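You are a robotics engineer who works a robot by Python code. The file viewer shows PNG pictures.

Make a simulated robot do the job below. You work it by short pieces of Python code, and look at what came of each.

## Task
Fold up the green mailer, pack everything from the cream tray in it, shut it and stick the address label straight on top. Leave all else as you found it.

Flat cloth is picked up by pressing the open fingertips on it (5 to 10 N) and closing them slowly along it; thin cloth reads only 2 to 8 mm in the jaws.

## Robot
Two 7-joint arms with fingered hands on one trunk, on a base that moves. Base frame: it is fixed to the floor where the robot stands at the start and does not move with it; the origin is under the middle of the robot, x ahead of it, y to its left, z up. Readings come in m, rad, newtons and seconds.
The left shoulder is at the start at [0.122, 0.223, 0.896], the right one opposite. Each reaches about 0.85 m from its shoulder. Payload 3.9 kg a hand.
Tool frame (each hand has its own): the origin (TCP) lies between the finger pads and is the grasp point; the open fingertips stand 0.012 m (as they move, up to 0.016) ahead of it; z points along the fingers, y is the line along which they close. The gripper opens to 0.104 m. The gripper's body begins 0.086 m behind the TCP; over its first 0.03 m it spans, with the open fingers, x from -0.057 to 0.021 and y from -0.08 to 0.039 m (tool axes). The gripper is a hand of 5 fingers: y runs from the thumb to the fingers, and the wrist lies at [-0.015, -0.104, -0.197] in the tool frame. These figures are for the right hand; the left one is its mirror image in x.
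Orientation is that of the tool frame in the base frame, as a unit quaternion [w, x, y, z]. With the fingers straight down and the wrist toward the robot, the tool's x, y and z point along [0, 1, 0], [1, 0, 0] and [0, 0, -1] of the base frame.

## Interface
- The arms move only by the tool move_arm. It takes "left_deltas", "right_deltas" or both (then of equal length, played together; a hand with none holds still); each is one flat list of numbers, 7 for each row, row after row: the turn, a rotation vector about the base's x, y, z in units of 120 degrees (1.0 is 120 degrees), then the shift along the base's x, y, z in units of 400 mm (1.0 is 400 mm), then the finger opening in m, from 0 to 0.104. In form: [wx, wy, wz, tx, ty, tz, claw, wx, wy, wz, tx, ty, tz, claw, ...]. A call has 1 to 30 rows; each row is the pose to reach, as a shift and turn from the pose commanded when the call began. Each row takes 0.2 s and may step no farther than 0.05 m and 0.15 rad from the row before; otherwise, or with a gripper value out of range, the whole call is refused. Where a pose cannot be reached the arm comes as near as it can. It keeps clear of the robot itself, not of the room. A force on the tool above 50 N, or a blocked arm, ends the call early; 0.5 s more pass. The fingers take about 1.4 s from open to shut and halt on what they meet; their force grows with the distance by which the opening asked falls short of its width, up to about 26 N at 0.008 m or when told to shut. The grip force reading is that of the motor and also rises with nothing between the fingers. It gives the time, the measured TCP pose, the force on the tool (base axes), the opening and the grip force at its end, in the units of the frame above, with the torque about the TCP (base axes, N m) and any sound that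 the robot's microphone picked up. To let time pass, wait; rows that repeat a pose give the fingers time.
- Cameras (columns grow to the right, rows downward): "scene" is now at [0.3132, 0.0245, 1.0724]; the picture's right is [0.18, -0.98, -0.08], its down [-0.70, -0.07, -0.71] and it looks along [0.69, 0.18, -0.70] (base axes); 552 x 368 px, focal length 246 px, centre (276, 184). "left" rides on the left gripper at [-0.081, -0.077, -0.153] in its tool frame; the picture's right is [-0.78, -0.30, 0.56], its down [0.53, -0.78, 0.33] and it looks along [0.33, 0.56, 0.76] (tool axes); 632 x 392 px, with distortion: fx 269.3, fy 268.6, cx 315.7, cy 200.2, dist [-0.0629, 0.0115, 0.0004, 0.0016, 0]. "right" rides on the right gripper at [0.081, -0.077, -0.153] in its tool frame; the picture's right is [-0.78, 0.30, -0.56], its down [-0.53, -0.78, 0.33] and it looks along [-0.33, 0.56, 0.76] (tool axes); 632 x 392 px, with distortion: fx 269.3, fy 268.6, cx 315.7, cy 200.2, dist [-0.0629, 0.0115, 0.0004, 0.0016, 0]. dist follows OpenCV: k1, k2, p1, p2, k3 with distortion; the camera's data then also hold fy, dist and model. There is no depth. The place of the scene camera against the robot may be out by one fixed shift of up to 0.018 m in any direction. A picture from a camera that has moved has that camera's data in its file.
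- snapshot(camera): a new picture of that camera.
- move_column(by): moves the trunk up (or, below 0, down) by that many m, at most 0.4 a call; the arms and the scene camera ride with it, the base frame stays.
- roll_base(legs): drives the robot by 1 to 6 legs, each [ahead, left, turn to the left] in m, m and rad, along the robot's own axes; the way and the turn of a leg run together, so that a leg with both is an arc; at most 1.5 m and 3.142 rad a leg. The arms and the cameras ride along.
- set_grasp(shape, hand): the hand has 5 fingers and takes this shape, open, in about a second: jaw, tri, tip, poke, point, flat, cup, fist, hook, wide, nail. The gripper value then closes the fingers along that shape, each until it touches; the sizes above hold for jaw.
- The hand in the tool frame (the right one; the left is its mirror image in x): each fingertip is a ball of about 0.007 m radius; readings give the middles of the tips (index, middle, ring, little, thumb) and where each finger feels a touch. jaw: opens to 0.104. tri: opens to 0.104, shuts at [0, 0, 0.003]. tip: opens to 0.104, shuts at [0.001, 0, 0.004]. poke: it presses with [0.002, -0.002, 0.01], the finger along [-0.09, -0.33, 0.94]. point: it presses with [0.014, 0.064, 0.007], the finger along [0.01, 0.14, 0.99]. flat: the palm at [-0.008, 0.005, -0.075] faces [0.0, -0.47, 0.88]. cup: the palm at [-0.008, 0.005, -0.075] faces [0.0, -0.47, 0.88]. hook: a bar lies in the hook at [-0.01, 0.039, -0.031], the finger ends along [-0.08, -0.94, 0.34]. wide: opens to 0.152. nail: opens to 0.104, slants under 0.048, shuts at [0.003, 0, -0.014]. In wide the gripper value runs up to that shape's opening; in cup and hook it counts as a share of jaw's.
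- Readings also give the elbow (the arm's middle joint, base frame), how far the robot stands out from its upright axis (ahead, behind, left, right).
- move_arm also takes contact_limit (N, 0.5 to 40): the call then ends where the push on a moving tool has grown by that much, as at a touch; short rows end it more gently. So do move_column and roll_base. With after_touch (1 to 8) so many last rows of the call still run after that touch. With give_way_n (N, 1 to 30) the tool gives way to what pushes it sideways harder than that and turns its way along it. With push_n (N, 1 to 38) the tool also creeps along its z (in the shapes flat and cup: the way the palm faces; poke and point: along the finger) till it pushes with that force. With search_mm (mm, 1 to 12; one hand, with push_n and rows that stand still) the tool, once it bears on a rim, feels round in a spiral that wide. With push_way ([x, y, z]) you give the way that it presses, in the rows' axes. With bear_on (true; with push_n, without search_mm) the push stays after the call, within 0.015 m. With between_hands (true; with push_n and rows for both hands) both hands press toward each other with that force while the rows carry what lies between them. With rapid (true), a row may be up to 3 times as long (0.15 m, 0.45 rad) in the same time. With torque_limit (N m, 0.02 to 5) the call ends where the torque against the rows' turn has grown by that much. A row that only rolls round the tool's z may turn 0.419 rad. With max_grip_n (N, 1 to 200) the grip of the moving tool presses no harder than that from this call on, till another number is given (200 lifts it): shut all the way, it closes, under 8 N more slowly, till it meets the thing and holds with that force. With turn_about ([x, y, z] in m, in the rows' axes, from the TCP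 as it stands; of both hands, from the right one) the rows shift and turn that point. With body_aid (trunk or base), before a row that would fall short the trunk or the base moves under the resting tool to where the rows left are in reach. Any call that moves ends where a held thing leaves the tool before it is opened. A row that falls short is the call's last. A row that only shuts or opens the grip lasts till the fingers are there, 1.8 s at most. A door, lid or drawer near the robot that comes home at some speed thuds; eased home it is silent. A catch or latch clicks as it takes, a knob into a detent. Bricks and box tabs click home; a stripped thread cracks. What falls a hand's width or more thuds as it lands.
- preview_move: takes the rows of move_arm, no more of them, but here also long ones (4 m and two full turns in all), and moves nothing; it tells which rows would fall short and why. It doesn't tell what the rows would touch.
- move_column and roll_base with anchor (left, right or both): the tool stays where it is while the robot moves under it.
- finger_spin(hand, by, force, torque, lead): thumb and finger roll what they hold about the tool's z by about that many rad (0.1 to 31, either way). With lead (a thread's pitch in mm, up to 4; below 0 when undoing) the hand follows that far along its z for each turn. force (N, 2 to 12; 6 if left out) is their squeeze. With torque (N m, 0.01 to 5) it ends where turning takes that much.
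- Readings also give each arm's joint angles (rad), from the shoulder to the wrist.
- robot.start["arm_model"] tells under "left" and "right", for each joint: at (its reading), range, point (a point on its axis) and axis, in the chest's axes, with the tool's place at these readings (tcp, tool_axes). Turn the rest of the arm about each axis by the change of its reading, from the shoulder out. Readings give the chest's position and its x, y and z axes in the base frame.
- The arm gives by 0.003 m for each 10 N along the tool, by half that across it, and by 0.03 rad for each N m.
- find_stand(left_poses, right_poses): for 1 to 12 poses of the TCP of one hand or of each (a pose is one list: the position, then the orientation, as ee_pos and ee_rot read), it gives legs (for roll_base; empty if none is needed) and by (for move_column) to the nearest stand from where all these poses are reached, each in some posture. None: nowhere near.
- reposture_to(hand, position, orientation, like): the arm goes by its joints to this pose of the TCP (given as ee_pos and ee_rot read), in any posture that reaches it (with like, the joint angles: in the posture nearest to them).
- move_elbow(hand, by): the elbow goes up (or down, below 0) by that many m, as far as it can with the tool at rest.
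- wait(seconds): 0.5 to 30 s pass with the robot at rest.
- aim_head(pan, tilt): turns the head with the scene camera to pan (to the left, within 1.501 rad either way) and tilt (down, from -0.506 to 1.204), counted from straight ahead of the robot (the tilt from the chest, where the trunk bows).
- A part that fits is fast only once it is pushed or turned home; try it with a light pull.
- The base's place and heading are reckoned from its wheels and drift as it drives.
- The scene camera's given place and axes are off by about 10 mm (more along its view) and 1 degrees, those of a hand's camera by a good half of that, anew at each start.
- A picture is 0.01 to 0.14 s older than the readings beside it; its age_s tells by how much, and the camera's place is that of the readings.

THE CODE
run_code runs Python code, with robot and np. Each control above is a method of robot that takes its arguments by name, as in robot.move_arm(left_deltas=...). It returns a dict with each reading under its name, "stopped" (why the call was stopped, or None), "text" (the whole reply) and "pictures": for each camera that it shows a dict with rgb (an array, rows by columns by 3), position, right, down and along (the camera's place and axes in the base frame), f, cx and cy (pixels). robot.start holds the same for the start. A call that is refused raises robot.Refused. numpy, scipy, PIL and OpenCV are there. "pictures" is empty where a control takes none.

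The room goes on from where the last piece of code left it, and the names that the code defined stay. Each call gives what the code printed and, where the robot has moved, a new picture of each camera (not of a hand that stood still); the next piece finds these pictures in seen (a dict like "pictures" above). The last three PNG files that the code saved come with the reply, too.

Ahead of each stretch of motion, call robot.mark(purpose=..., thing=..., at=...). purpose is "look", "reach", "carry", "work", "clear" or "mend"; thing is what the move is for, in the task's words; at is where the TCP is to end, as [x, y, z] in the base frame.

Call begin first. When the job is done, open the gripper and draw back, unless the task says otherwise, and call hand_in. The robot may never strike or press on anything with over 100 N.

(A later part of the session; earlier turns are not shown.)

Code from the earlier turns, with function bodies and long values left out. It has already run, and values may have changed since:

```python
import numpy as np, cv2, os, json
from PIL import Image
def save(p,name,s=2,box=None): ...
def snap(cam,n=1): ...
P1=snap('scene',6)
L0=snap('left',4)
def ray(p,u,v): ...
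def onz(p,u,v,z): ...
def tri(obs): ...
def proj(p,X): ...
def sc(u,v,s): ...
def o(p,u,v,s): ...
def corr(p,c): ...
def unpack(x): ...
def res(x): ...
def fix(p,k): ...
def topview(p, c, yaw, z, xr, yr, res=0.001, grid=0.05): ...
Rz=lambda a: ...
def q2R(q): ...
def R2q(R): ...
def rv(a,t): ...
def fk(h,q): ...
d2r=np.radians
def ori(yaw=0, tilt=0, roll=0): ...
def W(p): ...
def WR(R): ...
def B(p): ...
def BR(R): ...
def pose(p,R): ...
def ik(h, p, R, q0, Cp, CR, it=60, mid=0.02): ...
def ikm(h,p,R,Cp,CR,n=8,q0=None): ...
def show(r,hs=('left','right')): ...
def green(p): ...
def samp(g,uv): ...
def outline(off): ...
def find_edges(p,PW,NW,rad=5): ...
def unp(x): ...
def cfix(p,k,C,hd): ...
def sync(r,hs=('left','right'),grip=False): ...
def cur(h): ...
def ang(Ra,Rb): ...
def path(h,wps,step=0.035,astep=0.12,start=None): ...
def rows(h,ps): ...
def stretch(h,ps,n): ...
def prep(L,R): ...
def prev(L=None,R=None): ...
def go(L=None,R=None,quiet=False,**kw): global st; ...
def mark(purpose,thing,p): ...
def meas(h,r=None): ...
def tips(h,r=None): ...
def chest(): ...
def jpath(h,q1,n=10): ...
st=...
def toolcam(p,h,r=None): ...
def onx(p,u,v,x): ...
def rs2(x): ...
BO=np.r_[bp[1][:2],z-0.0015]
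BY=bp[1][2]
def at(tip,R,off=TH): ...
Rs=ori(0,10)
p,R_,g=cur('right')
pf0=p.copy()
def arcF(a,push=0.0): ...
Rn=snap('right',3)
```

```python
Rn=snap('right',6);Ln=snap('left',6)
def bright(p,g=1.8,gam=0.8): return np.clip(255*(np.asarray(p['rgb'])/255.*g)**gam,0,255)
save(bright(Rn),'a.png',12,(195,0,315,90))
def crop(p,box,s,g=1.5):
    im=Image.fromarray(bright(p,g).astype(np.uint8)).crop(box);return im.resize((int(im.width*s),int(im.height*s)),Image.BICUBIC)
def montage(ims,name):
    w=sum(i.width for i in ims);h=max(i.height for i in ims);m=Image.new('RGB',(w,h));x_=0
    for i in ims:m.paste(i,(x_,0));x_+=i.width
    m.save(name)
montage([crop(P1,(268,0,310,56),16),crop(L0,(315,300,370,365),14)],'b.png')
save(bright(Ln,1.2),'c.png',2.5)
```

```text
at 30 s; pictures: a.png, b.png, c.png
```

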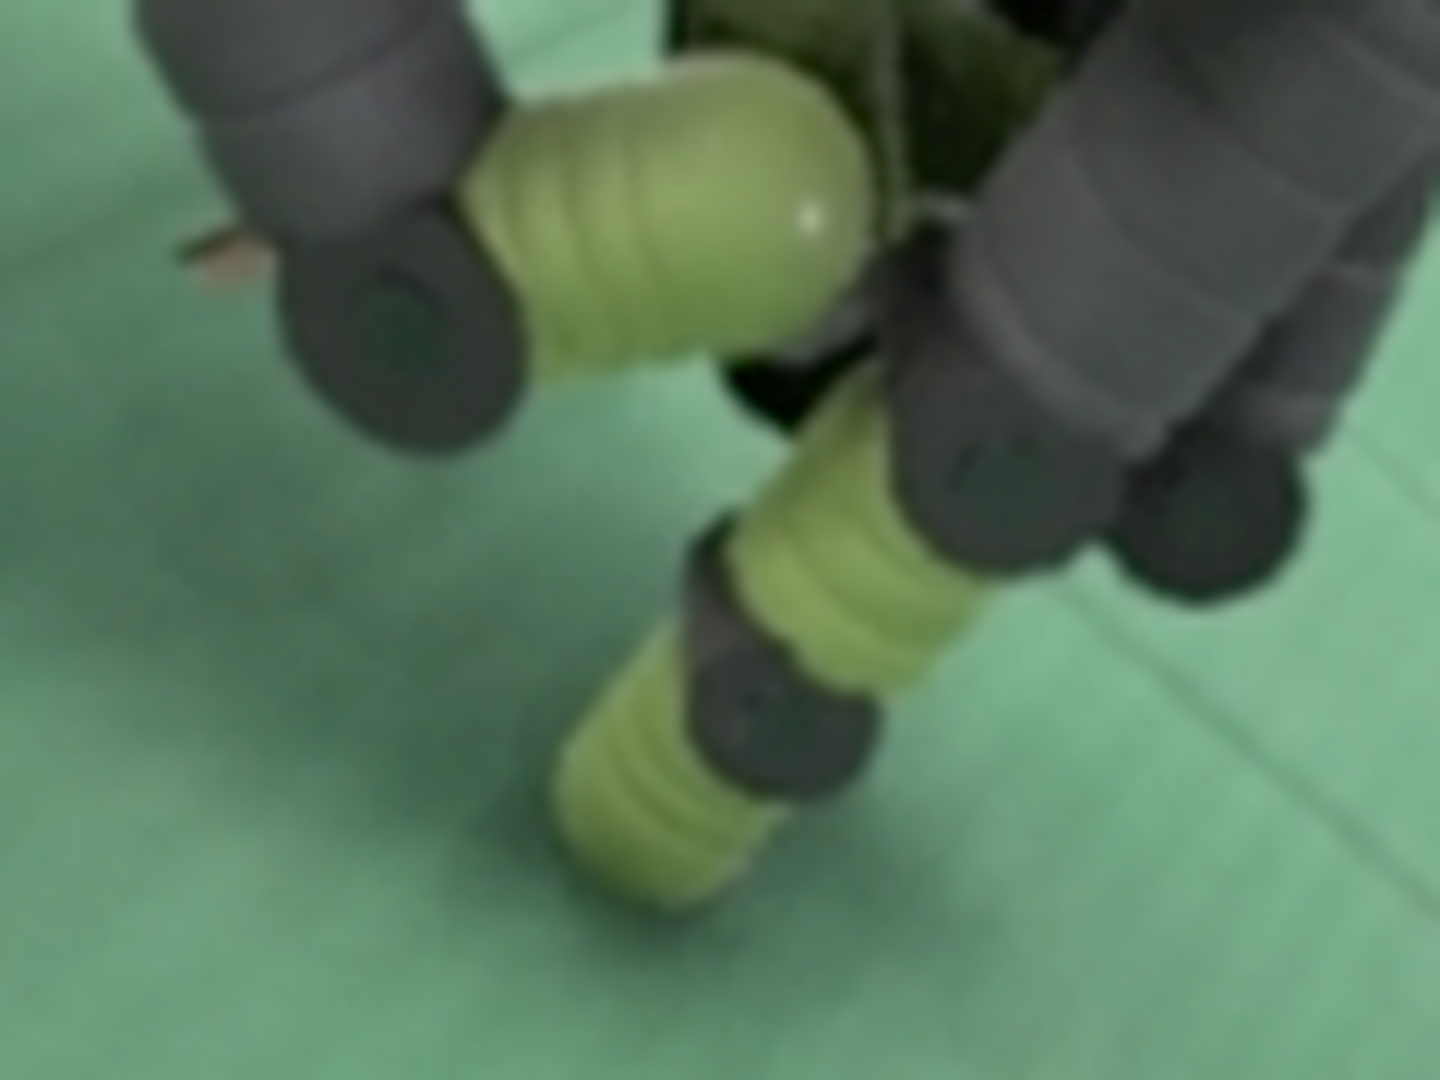

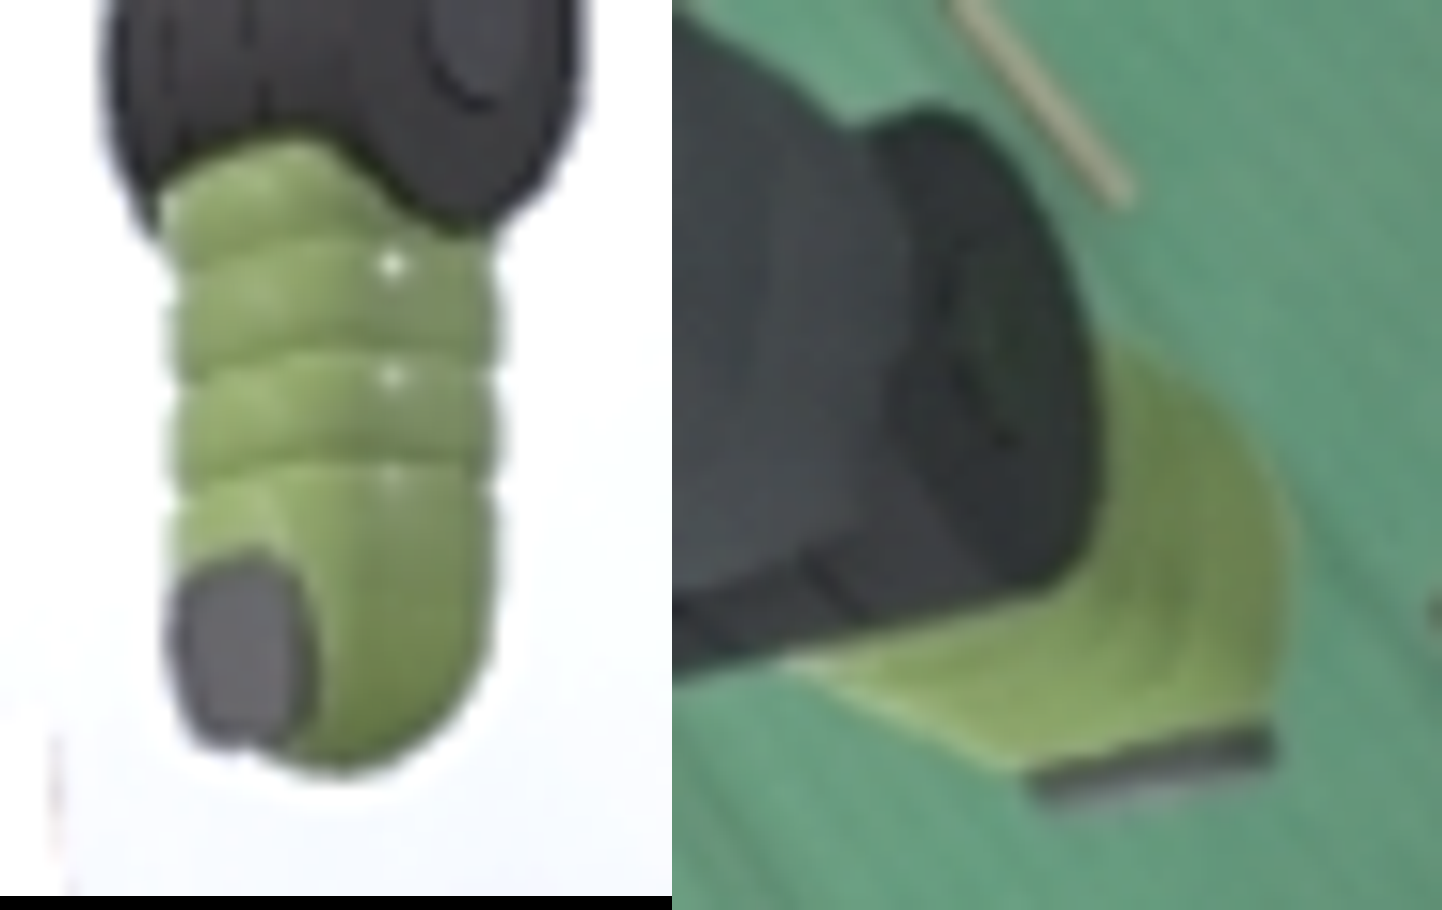

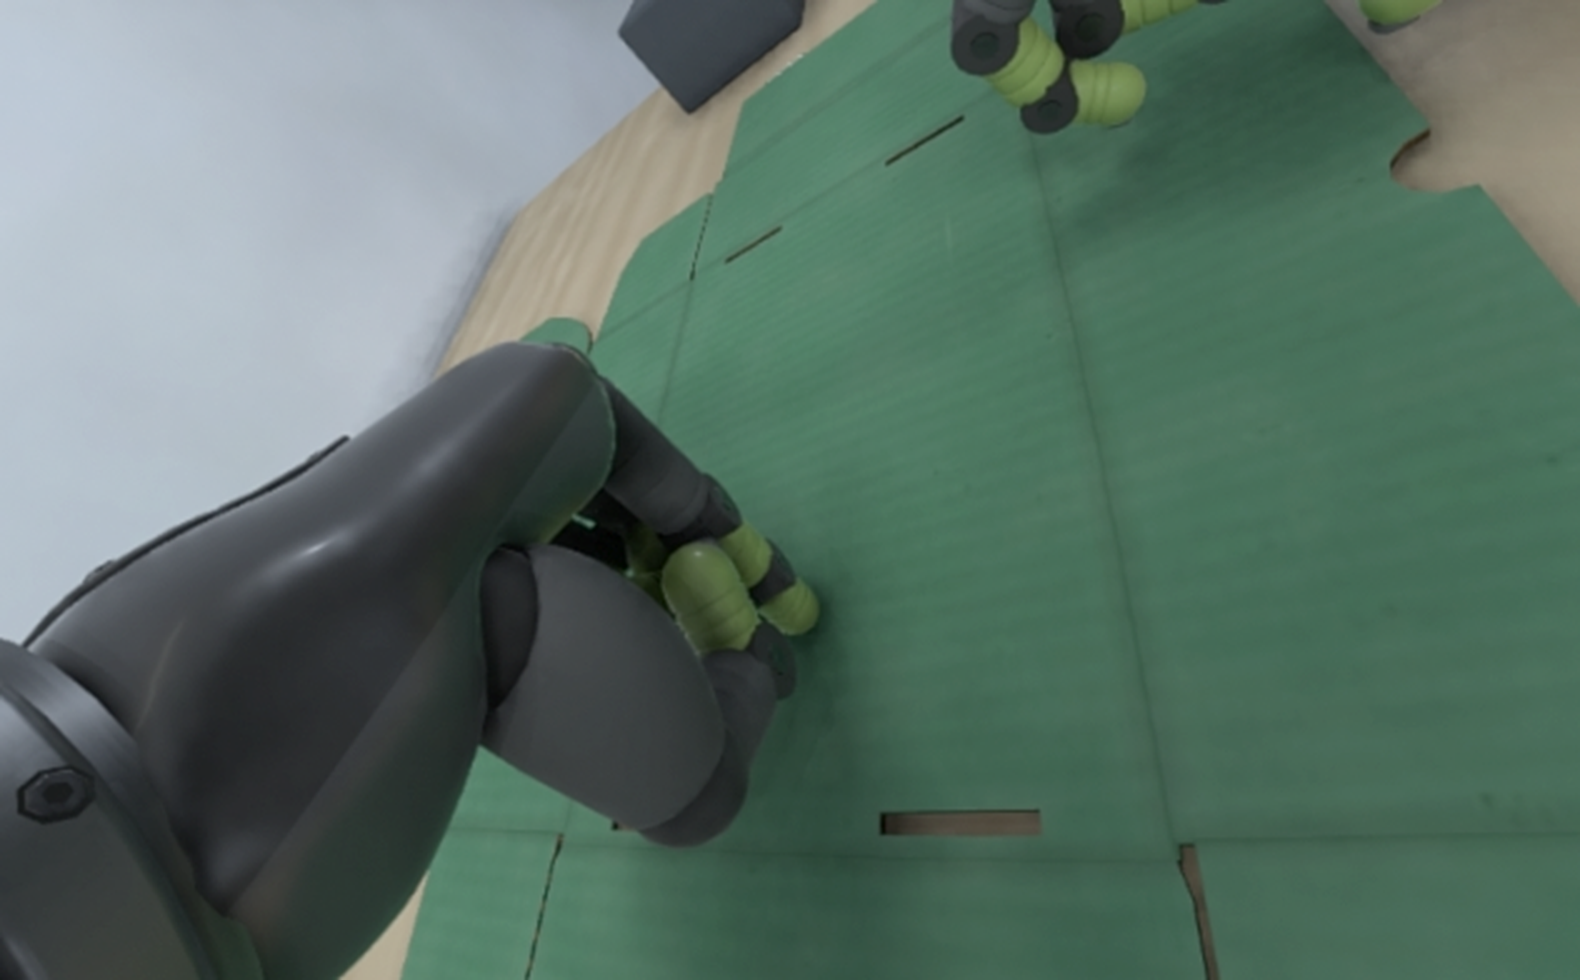

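```python
def zoom(p,k,box,s,pts=None,g=1.5,lines=None):
    im=np.array(crop(p,box,s,g));q=fix(p,k)
    if pts is not None:
        for P_ in pts:
            u,v=(proj(q,W(P_))-box[:2])*s
            if abs(u)<5000 and abs(v)<5000: cv2.drawMarker(im,(int(u),int(v)),(255,0,0),cv2.MARKER_CROSS,14,1)
    for ln in (lines or []):
        ln=np.array(ln);P_=np.concatenate([np.linspace(a,b,8) for a,b in zip(ln[:-1],ln[1:])])
        uv=(proj(q,P_@Rz(BY).T+BO)-box[:2])*s
        for a,b in zip(uv[:-1],uv[1:]):
            if np.abs(np.r_[a,b]).max()<4000: cv2.line(im,tuple(int(t) for t in a),tuple(int(t) for t in b),(255,255,0),1,cv2.LINE_AA)
    return Image.fromarray(im)
T=tips('right')
circ=lambda c,r:[c+r*np.array([np.cos(a),0,np.sin(a)]) for a in np.linspace(0,6.284,17)]
zoom(Ln,'left',(400,0,600,85),8,T,1.3,[circ(T[0],0.007),circ(T[4],0.007),[[-0.169,-0.1,0.0015],[-0.169,0.02,0.0015]],[[-0.087,-0.13,0.0015],[-0.087,0.1,0.0015]]]).save('a.png')
zoom(Rn,'right',(230,150,400,360),6,T,1.3,[[[-0.169,-0.1,0.0015],[-0.169,0.02,0.0015]],[[-0.087,-0.13,0.0015],[-0.087,0.1,0.0015]]]).save('b.png')
print(T)
```

```text
[[-0.1103 -0.0365  0.0308]
 [-0.1497 -0.0459  0.057 ]
 [-0.1531 -0.0625  0.0643]
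 [-0.1558 -0.0745  0.0724]
 [-0.1691 -0.0374  0.0211]]
at 30 s; pictures: a.png, b.png
```

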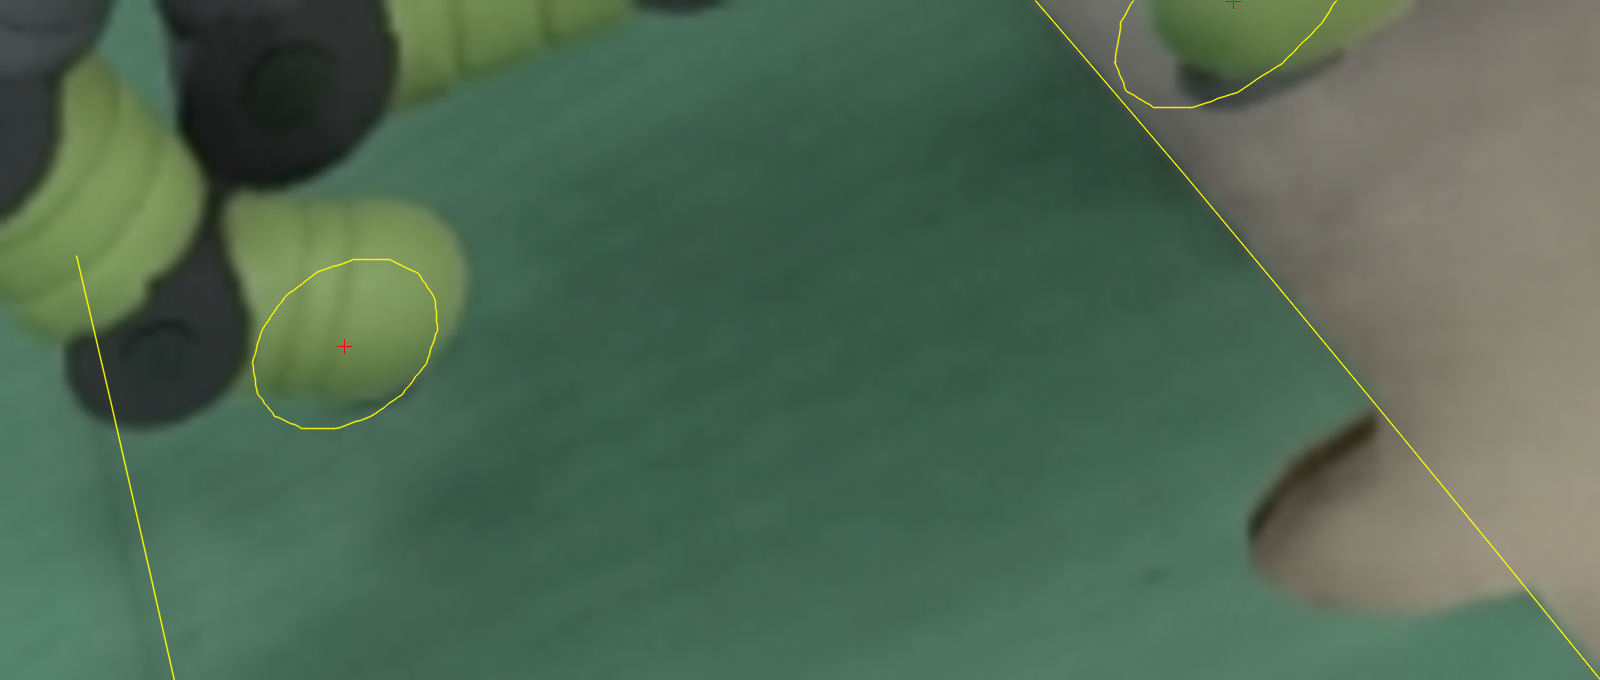

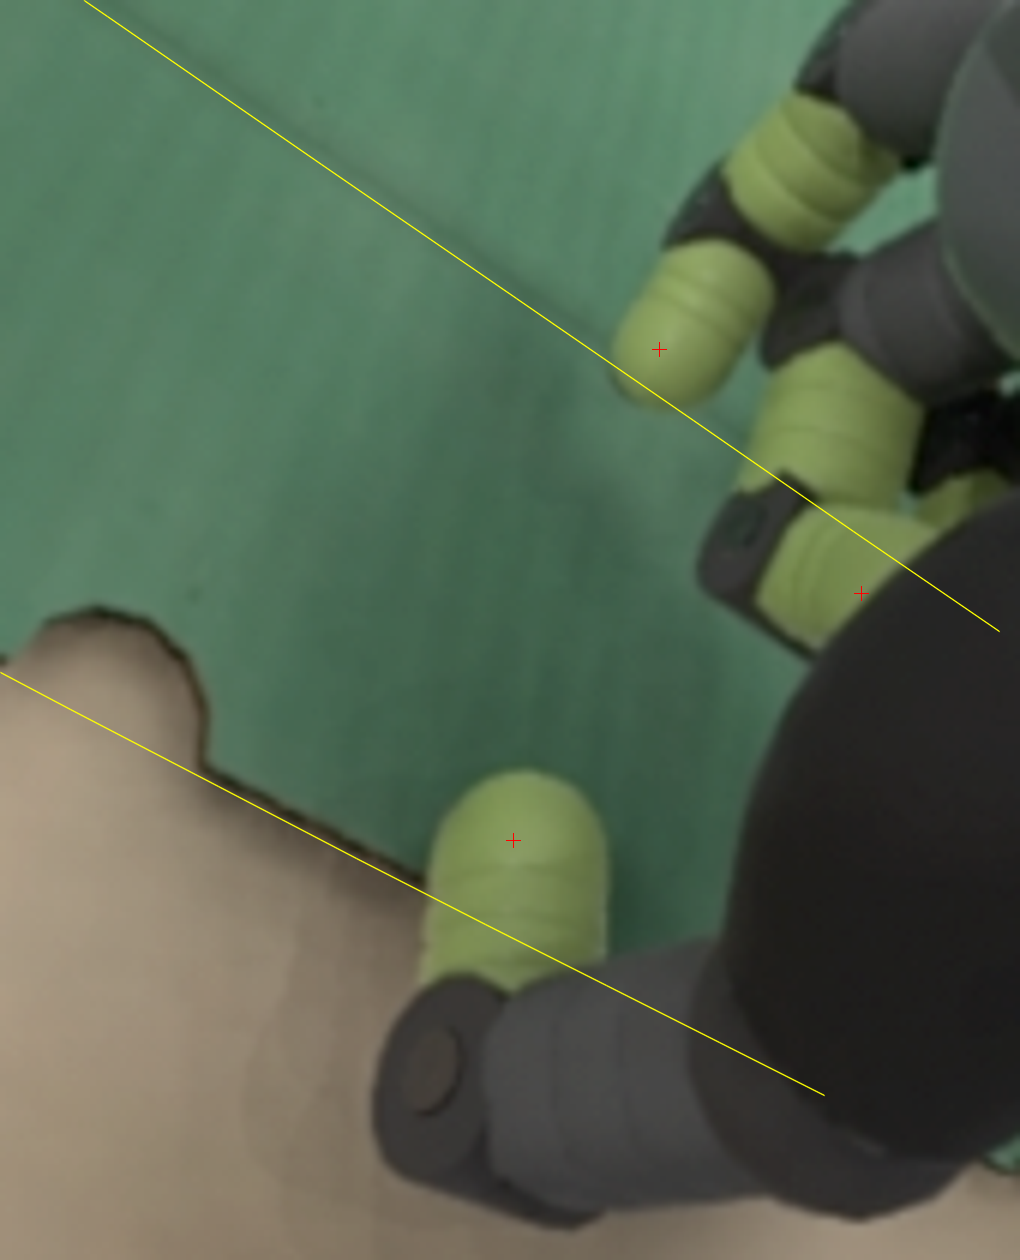

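```python
Rs=ori(0,8)
mark("mend","green mailer's front wall",[-0.143,-0.032,0.008])
go(R=path('right',[([-0.143,-0.032,0.009],Rs,0.058,0.005),(None,None,None)]))
T=tips('right');print(T[[0,4]],st['right_fingertips'])
Rn=snap('right',4);Ln=snap('left',4)
zoom(Ln,'left',(400,0,632,85),7,T,1.3,[circ(T[0],0.007),circ(T[4],0.007),[T[4]+[-.02,0,-.01],T[4]+[.02,0,-.01]],[[-0.169,-0.1,0.0015],[-0.169,0.02,0.0015]]]).save('a.png')
zoom(Rn,'right',(230,150,400,380),5,T,1.3,[[[-0.169,-0.1,0.0015],[-0.169,0.02,0.0015]]]).save('b.png')
```

```text
t 31.2 stopped None
right B [-0.1425 -0.0323  0.0072] F [ 0.1 -0.1 -0.1] M [-0.01, 0.03, -0.02] w 0.0575 gf 0.0 nail q [1.148, 0.436, -1.747, 2.243, 0.206, -1.77, 1.78] el [-0.2  -0.34  0.2 ]
  >> left_still pressing with: 10
  >> left_touch: [[-0.0042, 0.0056, 0.0114], -, -, -, -]
  >> right joints allow a turn about the tool's z of: [0.349, -1.571]
[[-0.1073 -0.0324  0.0188]
 [-0.1797 -0.0318  0.0083]] [[-0.0001, 0.0365, -0.0063], [-0.0085, -0.0047, -0.0464], [-0.0251, -0.0068, -0.0541], [-0.0372, -0.008, -0.0624], [0.0004, -0.0366, -0.0066]]
at 31 s; pictures: scene, right, a.png, b.png
```

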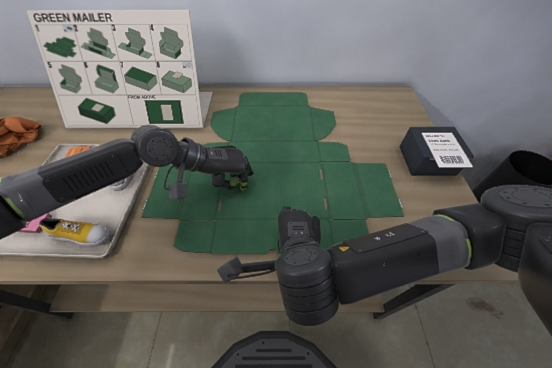

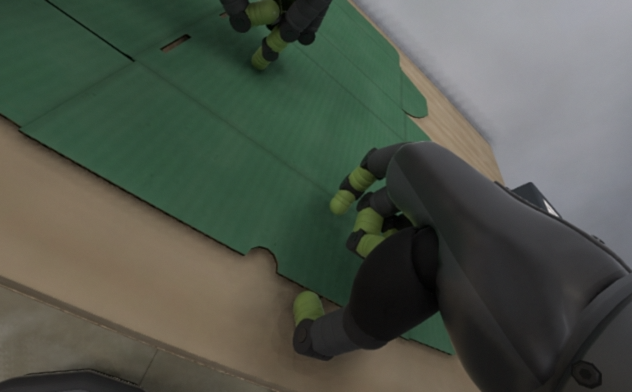

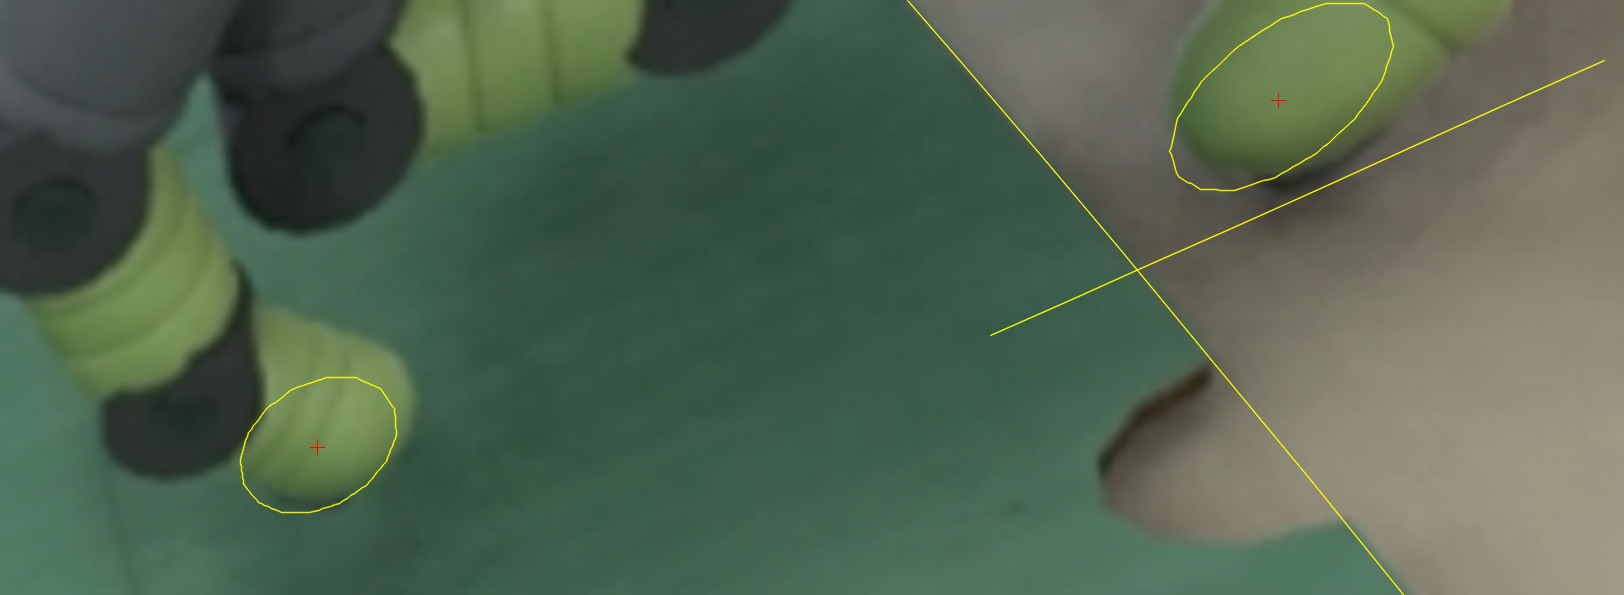

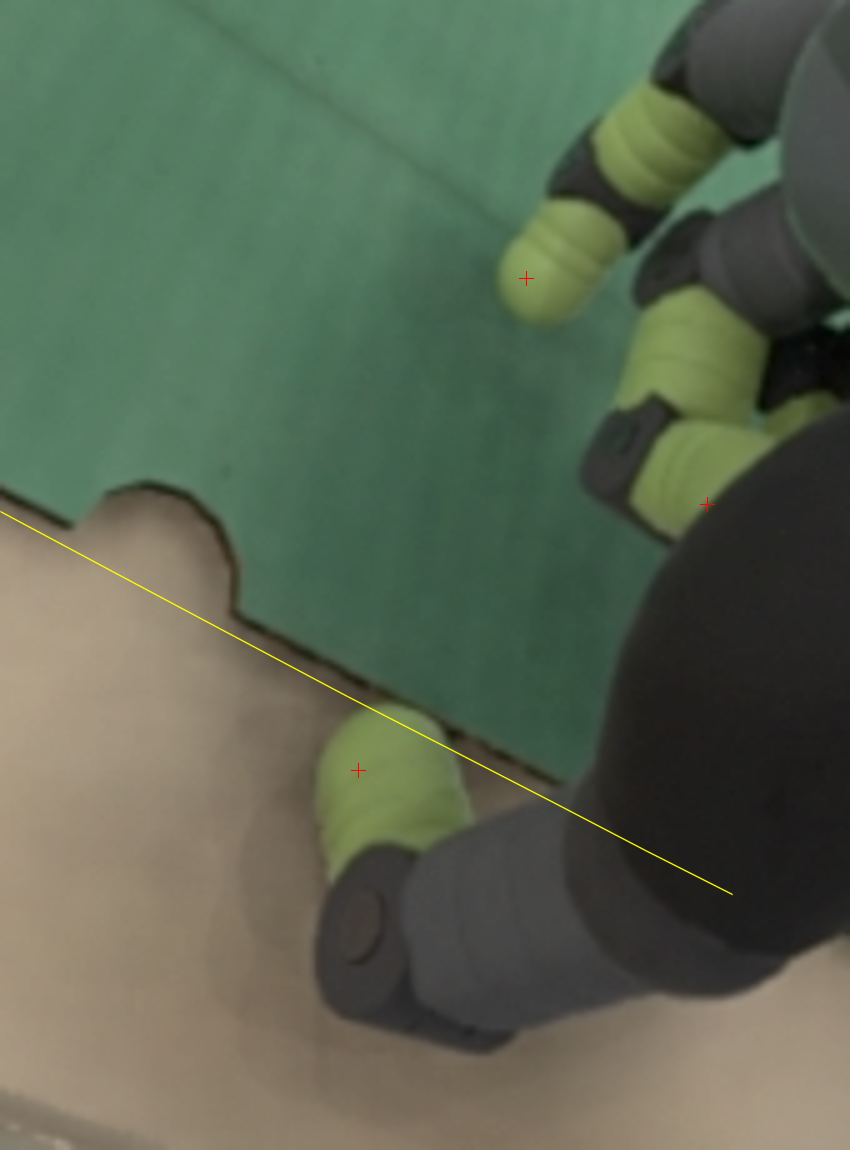

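```python
p,R_,g=cur('right')
mark("work","green mailer's front wall",p+[0.012,0,-0.003])
go(R=path('right',[(p+[0.001,0,-0.003],None,None,0.002),(None,None,None),(p+[0.013,0,-0.003],None,None,0.0015)]),push_n=3,push_way=[0,0,-1],contact_limit=9)
T=tips('right');print(T[[0,4]],st['right_fingertips'],st['left_contact_force'])
def look2():
    global Rn,Ln
    T=tips('right');Rn=snap('right',3);Ln=snap('left',3)
    zoom(Ln,'left',(432,0,632,85),8,T,1.3,[[[-0.169,-0.1,0.0015],[-0.169,0.02,0.0015]]]).save('a.png')
    zoom(Rn,'right',(230,210,400,380),5,T,1.3,[[[-0.169,-0.1,0.0015],[-0.169,0.02,0.0015]]]).save('b.png')
look2()
```

```text
t 33.7 stopped None
right B [-0.131  -0.0322  0.0053] F [-4.2  0.9  3.5] M [-0.05, 0.14, -0.02] w 0.0581 gf 0.1 nail q [1.152, 0.445, -1.73, 2.21, 0.223, -1.728, 1.758] el [-0.21 -0.35  0.2 ]
  >> left_still pressing with: 10
  >> left_touch: [[-0.0046, 0.0047, 0.011], -, -, -, -]
  >> right_touch: [-, -, -, -, [0.0019, -0.0358, 0.0003]]
  >> right joints allow a turn about the tool's z of: [0.349, -1.571]
[[-0.0957 -0.0322  0.0167]
 [-0.1696 -0.031   0.0073]] [[-0.0001, 0.0365, -0.0063], [-0.0085, -0.0047, -0.0464], [-0.0251, -0.0068, -0.0541], [-0.0372, -0.008, -0.0624], [0.0013, -0.038, -0.0075]] [1.9, 0.3, 9.5]
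at 34 s; pictures: scene, right, a.png, b.png
```

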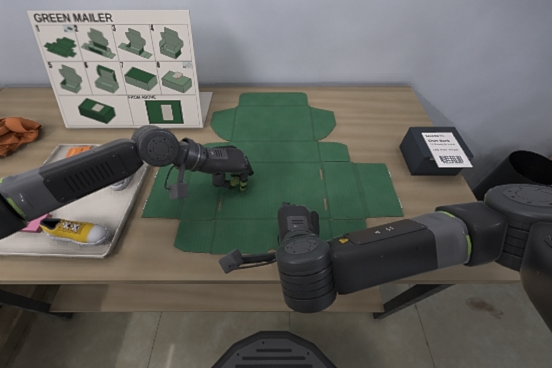

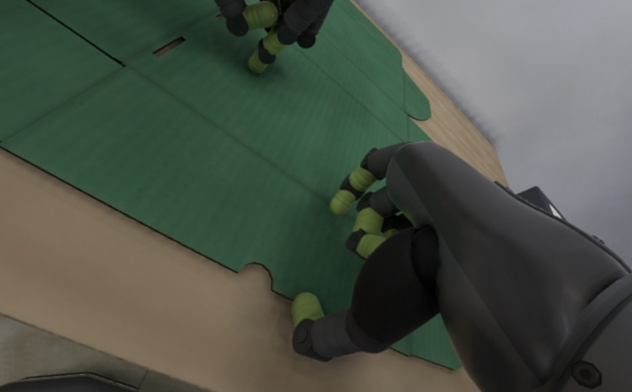

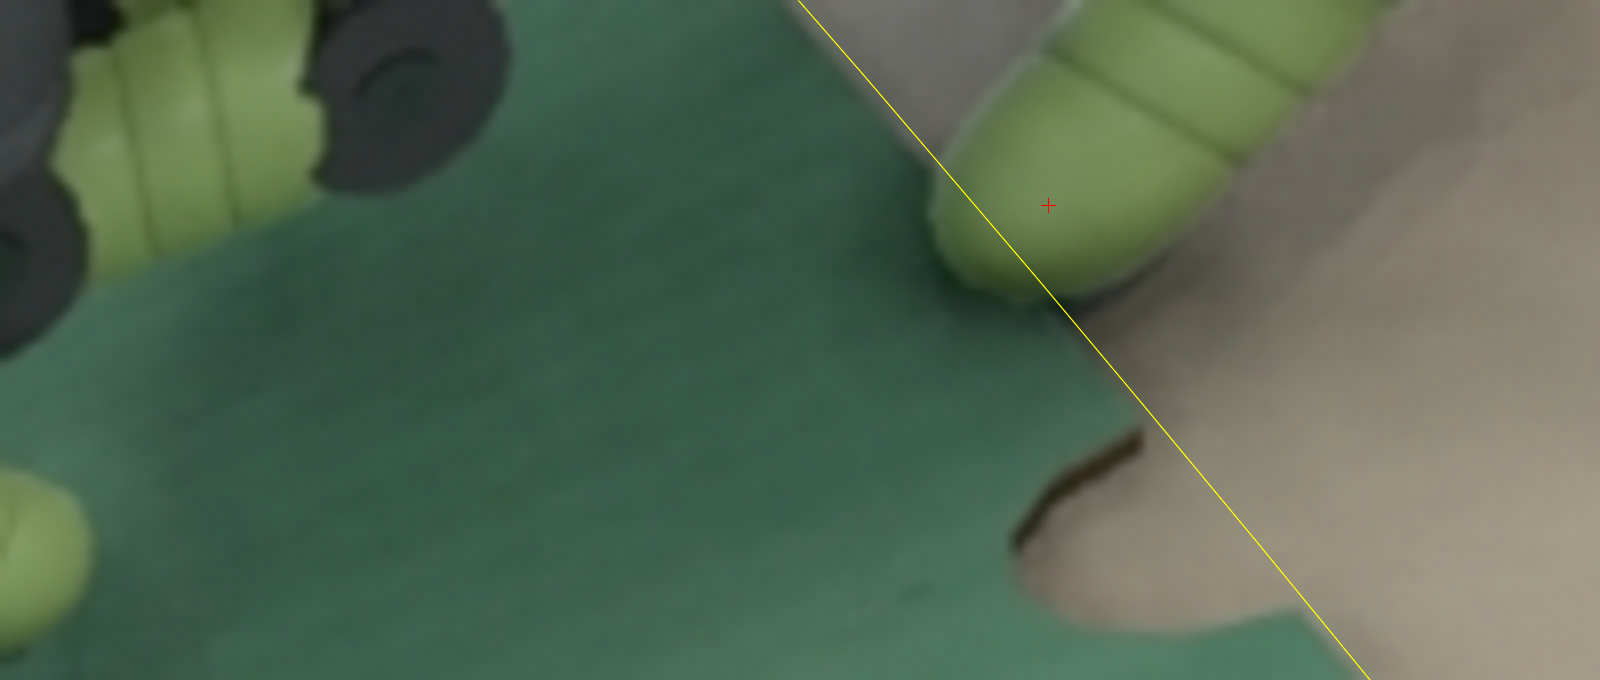

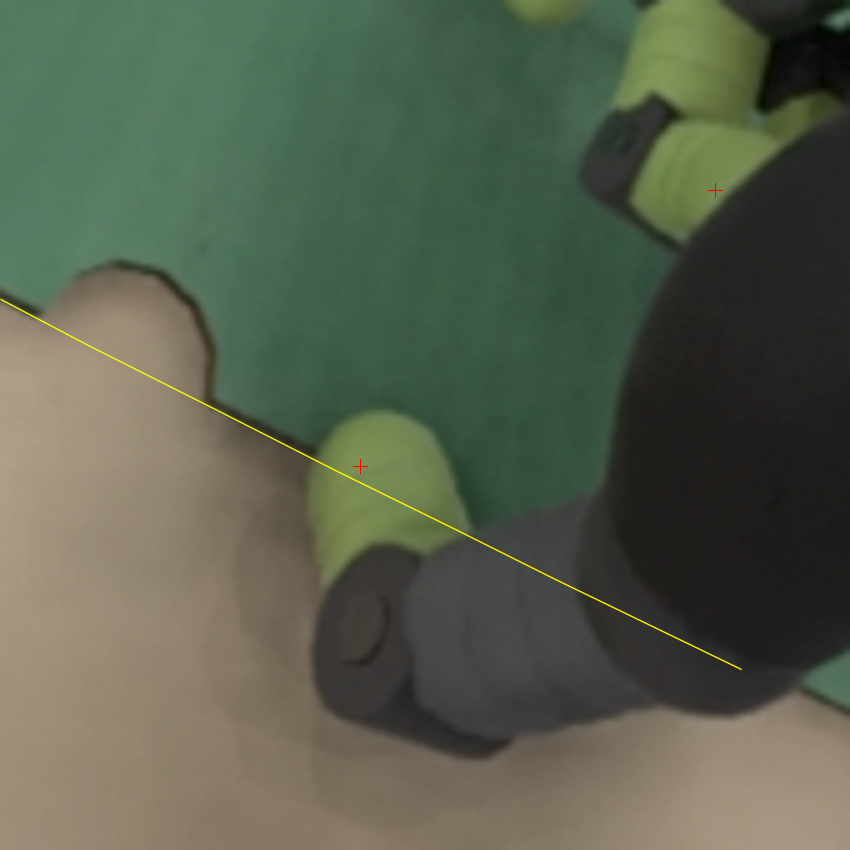

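```python
p,R_,g=cur('right');pf0=p.copy()
mark("work","green mailer's front wall",arcF(14))
XW=[float(v) for v in Rz(BY)@[1,0,0]];print(XW)
go(R=path('right',[(arcF(a,0.0003),None,None) for a in(0.7,1.5,2.5,4,6,8,11,14)]),push_n=4.5,push_way=XW)
T=tips('right');print(T[[0,4]],st['right_fingertips'],st['left_contact_force'])
look2()
```

```text
[0.9315117097398682, 0.3637113341889522, 0.0]
t 35.9 stopped None
right B [-0.1266 -0.0316  0.0238] F [-0.3  0.6 -1.1] M [0.01, 0.0, 0.01] w 0.0574 gf 0.1 nail q [1.176, 0.447, -1.689, 2.231, 0.262, -1.754, 1.737] el [-0.2  -0.34  0.21]
  >> left_still pressing with: 10
  >> left_touch: [[-0.0048, 0.0051, 0.0113], -, -, -, -]
  >> right joints allow a turn about the tool's z of: [0.349, -1.571]
[[-0.0914 -0.0317  0.0353]
 [-0.1645 -0.0318  0.0263]] [[-0.0001, 0.0365, -0.0063], [-0.0085, -0.0047, -0.0464], [-0.0251, -0.0068, -0.0541], [-0.0372, -0.008, -0.0624], [-0.0002, -0.0372, -0.008]] [0.6, 0.2, 10.3]
at 36 s; pictures: scene, right, a.png, b.png
```

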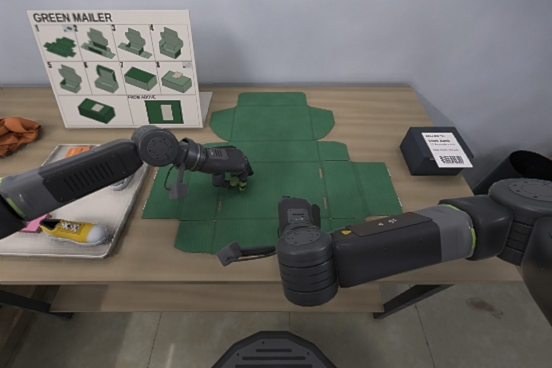

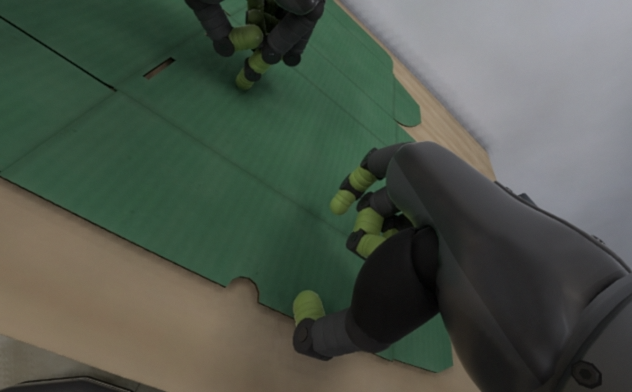

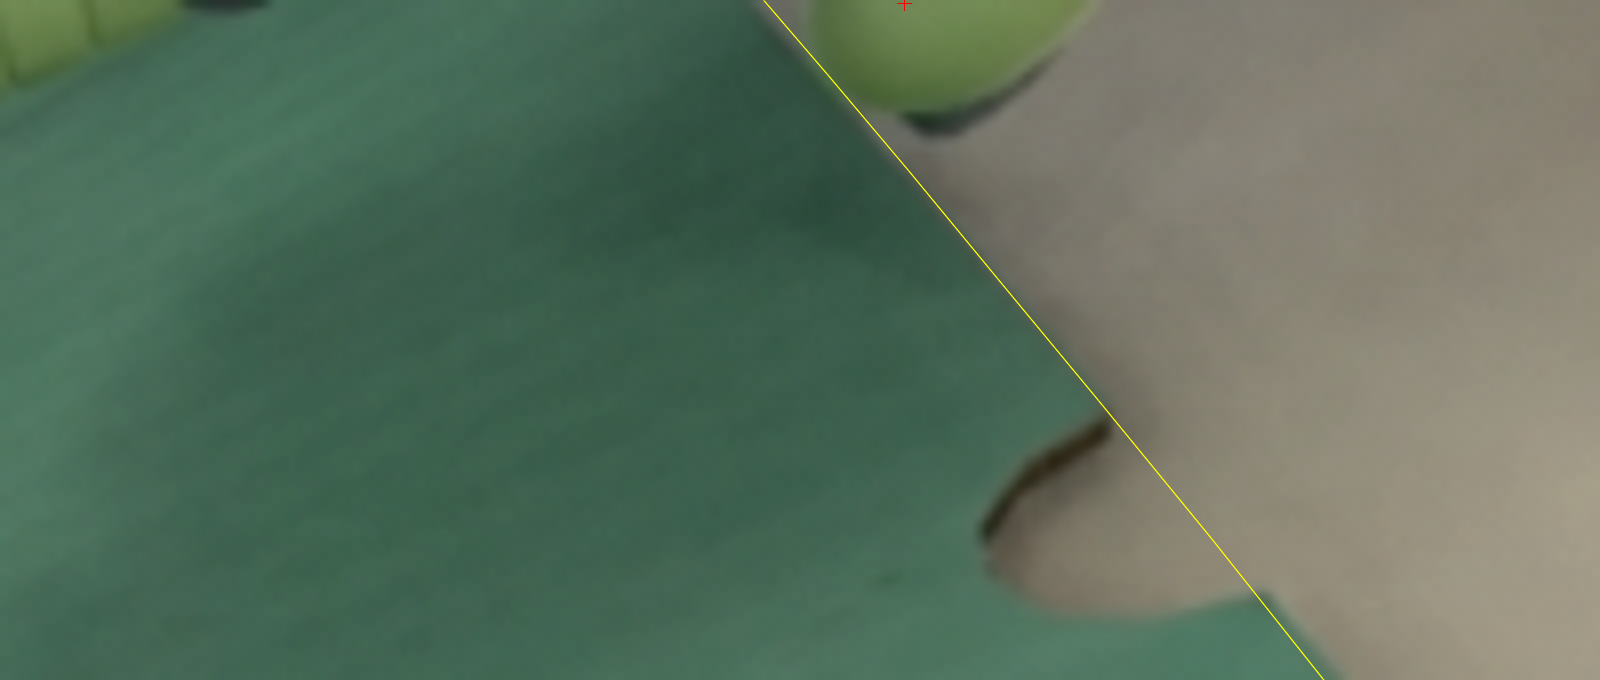

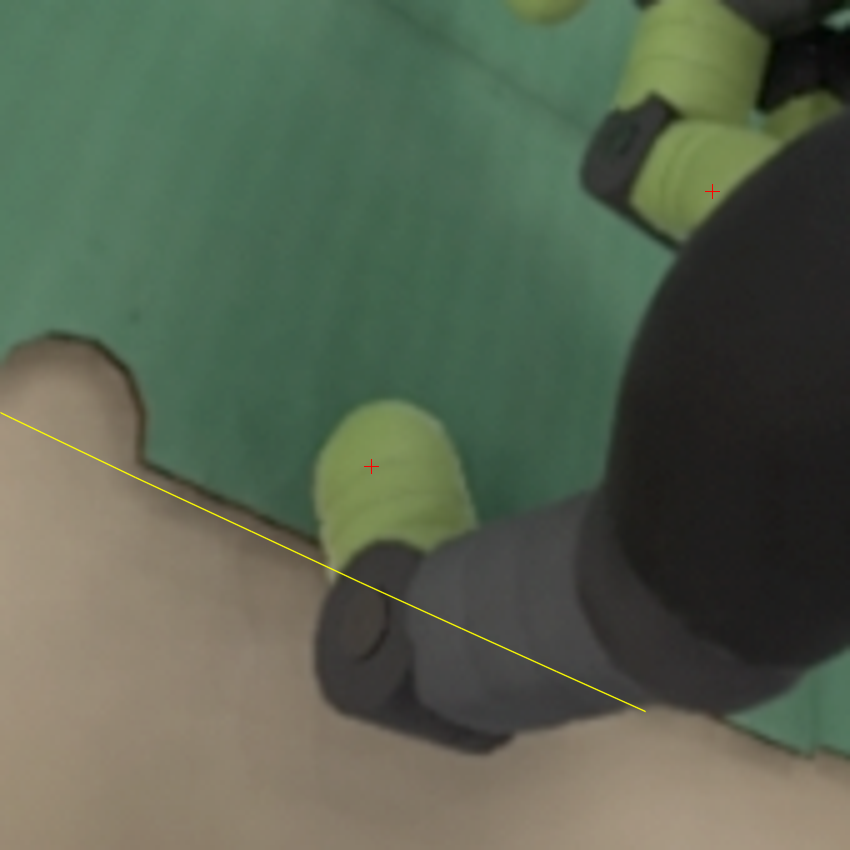

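```python
Rd=ori(25,0)
R=path('right',[([-0.07,-0.05,0.045],ori(10,4),0.085),([0.015,-0.075,0.022],Rd,0.104)])
r=prev(None,R)
mark("reach","green mailer's base",[0.015,-0.075,0.011])
go(R=R)
p,R_,g=cur('right')
go(R=path('right',[([0.015,-0.075,0.012],None,None,0.005)]+[(None,None,None)]*3),push_n=6,bear_on=True,push_way=[0,0,-1])
print(tips('right')[[0,4]])
```

```text
preview 5 every row is in reach
right fingertips at the last pose, as now bent (base frame): [[0.65, 0.199, 0.81], [0.629, 0.164, 0.851], [0.638, 0.151, 0.859], [0.646, 0.142, 0.866], [0.599, 0.146, 0.812]]
t 37.5 stopped None
right B [ 0.0129 -0.0745  0.0216] F [ 0.3 -0.1  0. ] M [0.01, -0.02, -0.02] w 0.1006 gf 0.0 nail q [1.374, 0.635, -1.632, 1.773, 0.796, -0.958, 0.946] el [-0.21 -0.4   0.28]
  >> left_still pressing with: 10
  >> left_touch: [[-0.0058, 0.0063, 0.0112], -, -, -, -]
  >> right joints allow a turn about the tool's z of: [2.618, -3.142]
t 39.1 stopped None
right B [ 0.0138 -0.0752  0.0077] F [-0.1 -1.4  5.1] M [-0.09, 0.07, -0.01] w 0.0985 gf 0.1 nail q [1.346, 0.627, -1.635, 1.752, 0.768, -0.941, 0.949] el [-0.21 -0.4   0.27]
  >> left_mean force: [-0.81, 2.52, 9.75]
  >> left_still pressing with: 10
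  >> left_touch: [[-0.004, 0.0055, 0.0108], -, -, -, -]
  >> right_mean force: [-0.17, -1.09, 6.75]
  >> right_still pressing with: 6
  >> right_touch: [[0.0015, 0.0591, 0.0064], -, -, -, [-0.0004, -0.0609, 0.0077]]
  >> right joints allow a turn about the tool's z of: [2.618, -2.967]
[[ 0.0673 -0.0486  0.0054]
 [-0.0408 -0.1002  0.0065]]
at 39 s; pictures: scene, right
```

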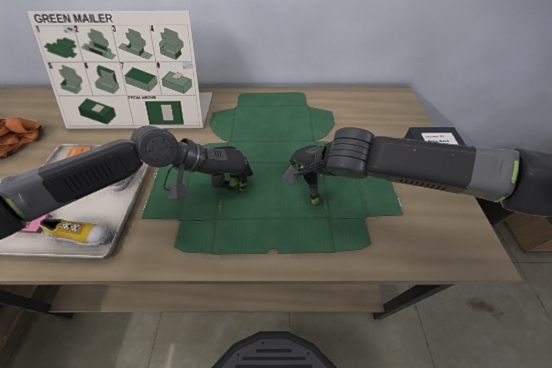

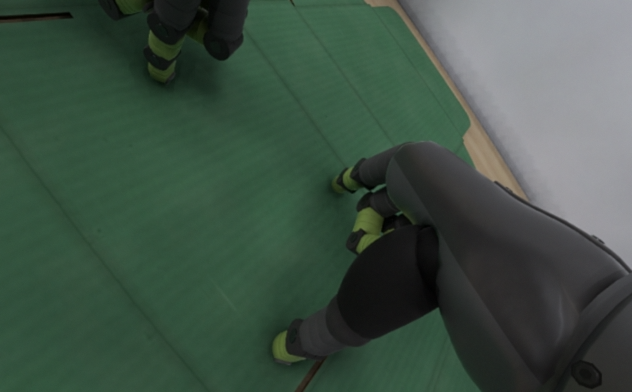

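```python
mark("carry","green mailer (to the table's edge)",[-0.158,-0.075,0.008])
st=robot.roll_base(legs=[[-0.172,0.0,0.0]]);show(st);print(st['robot x, y, heading'])
Sn=snap('scene',3);save(Sn,'a.png',3)
```

```text
t 41.2 stopped None
left B [-0.1781  0.0762  0.0112] F [-1.2 -2.5  9.3] M [-0.14, -0.03, 0.0] w 0.0 gf 0.0 poke q [1.129, 0.712, -1.342, 1.588, 1.614, -0.716, -0.597] el [-0.42  0.42  0.23]
right B [-0.1593 -0.0737  0.0102] F [0.6 1.7 8.2] M [0.19, -0.14, 0.13] w 0.0867 gf 0.0 nail q [1.344, 0.628, -1.634, 1.758, 0.759, -0.934, 0.953] el [-0.38 -0.4   0.27]
  >> left_touch: [[-0.0035, 0.0079, 0.0111], -, -, -, -]
  >> right_touch: [[0.0024, 0.057, 0.0089], -, -, -, [0.0002, -0.06, 0.008]]
[-0.0462, -0.0101, 0.381]
at 42 s; pictures: scene, right, left, a.png
```

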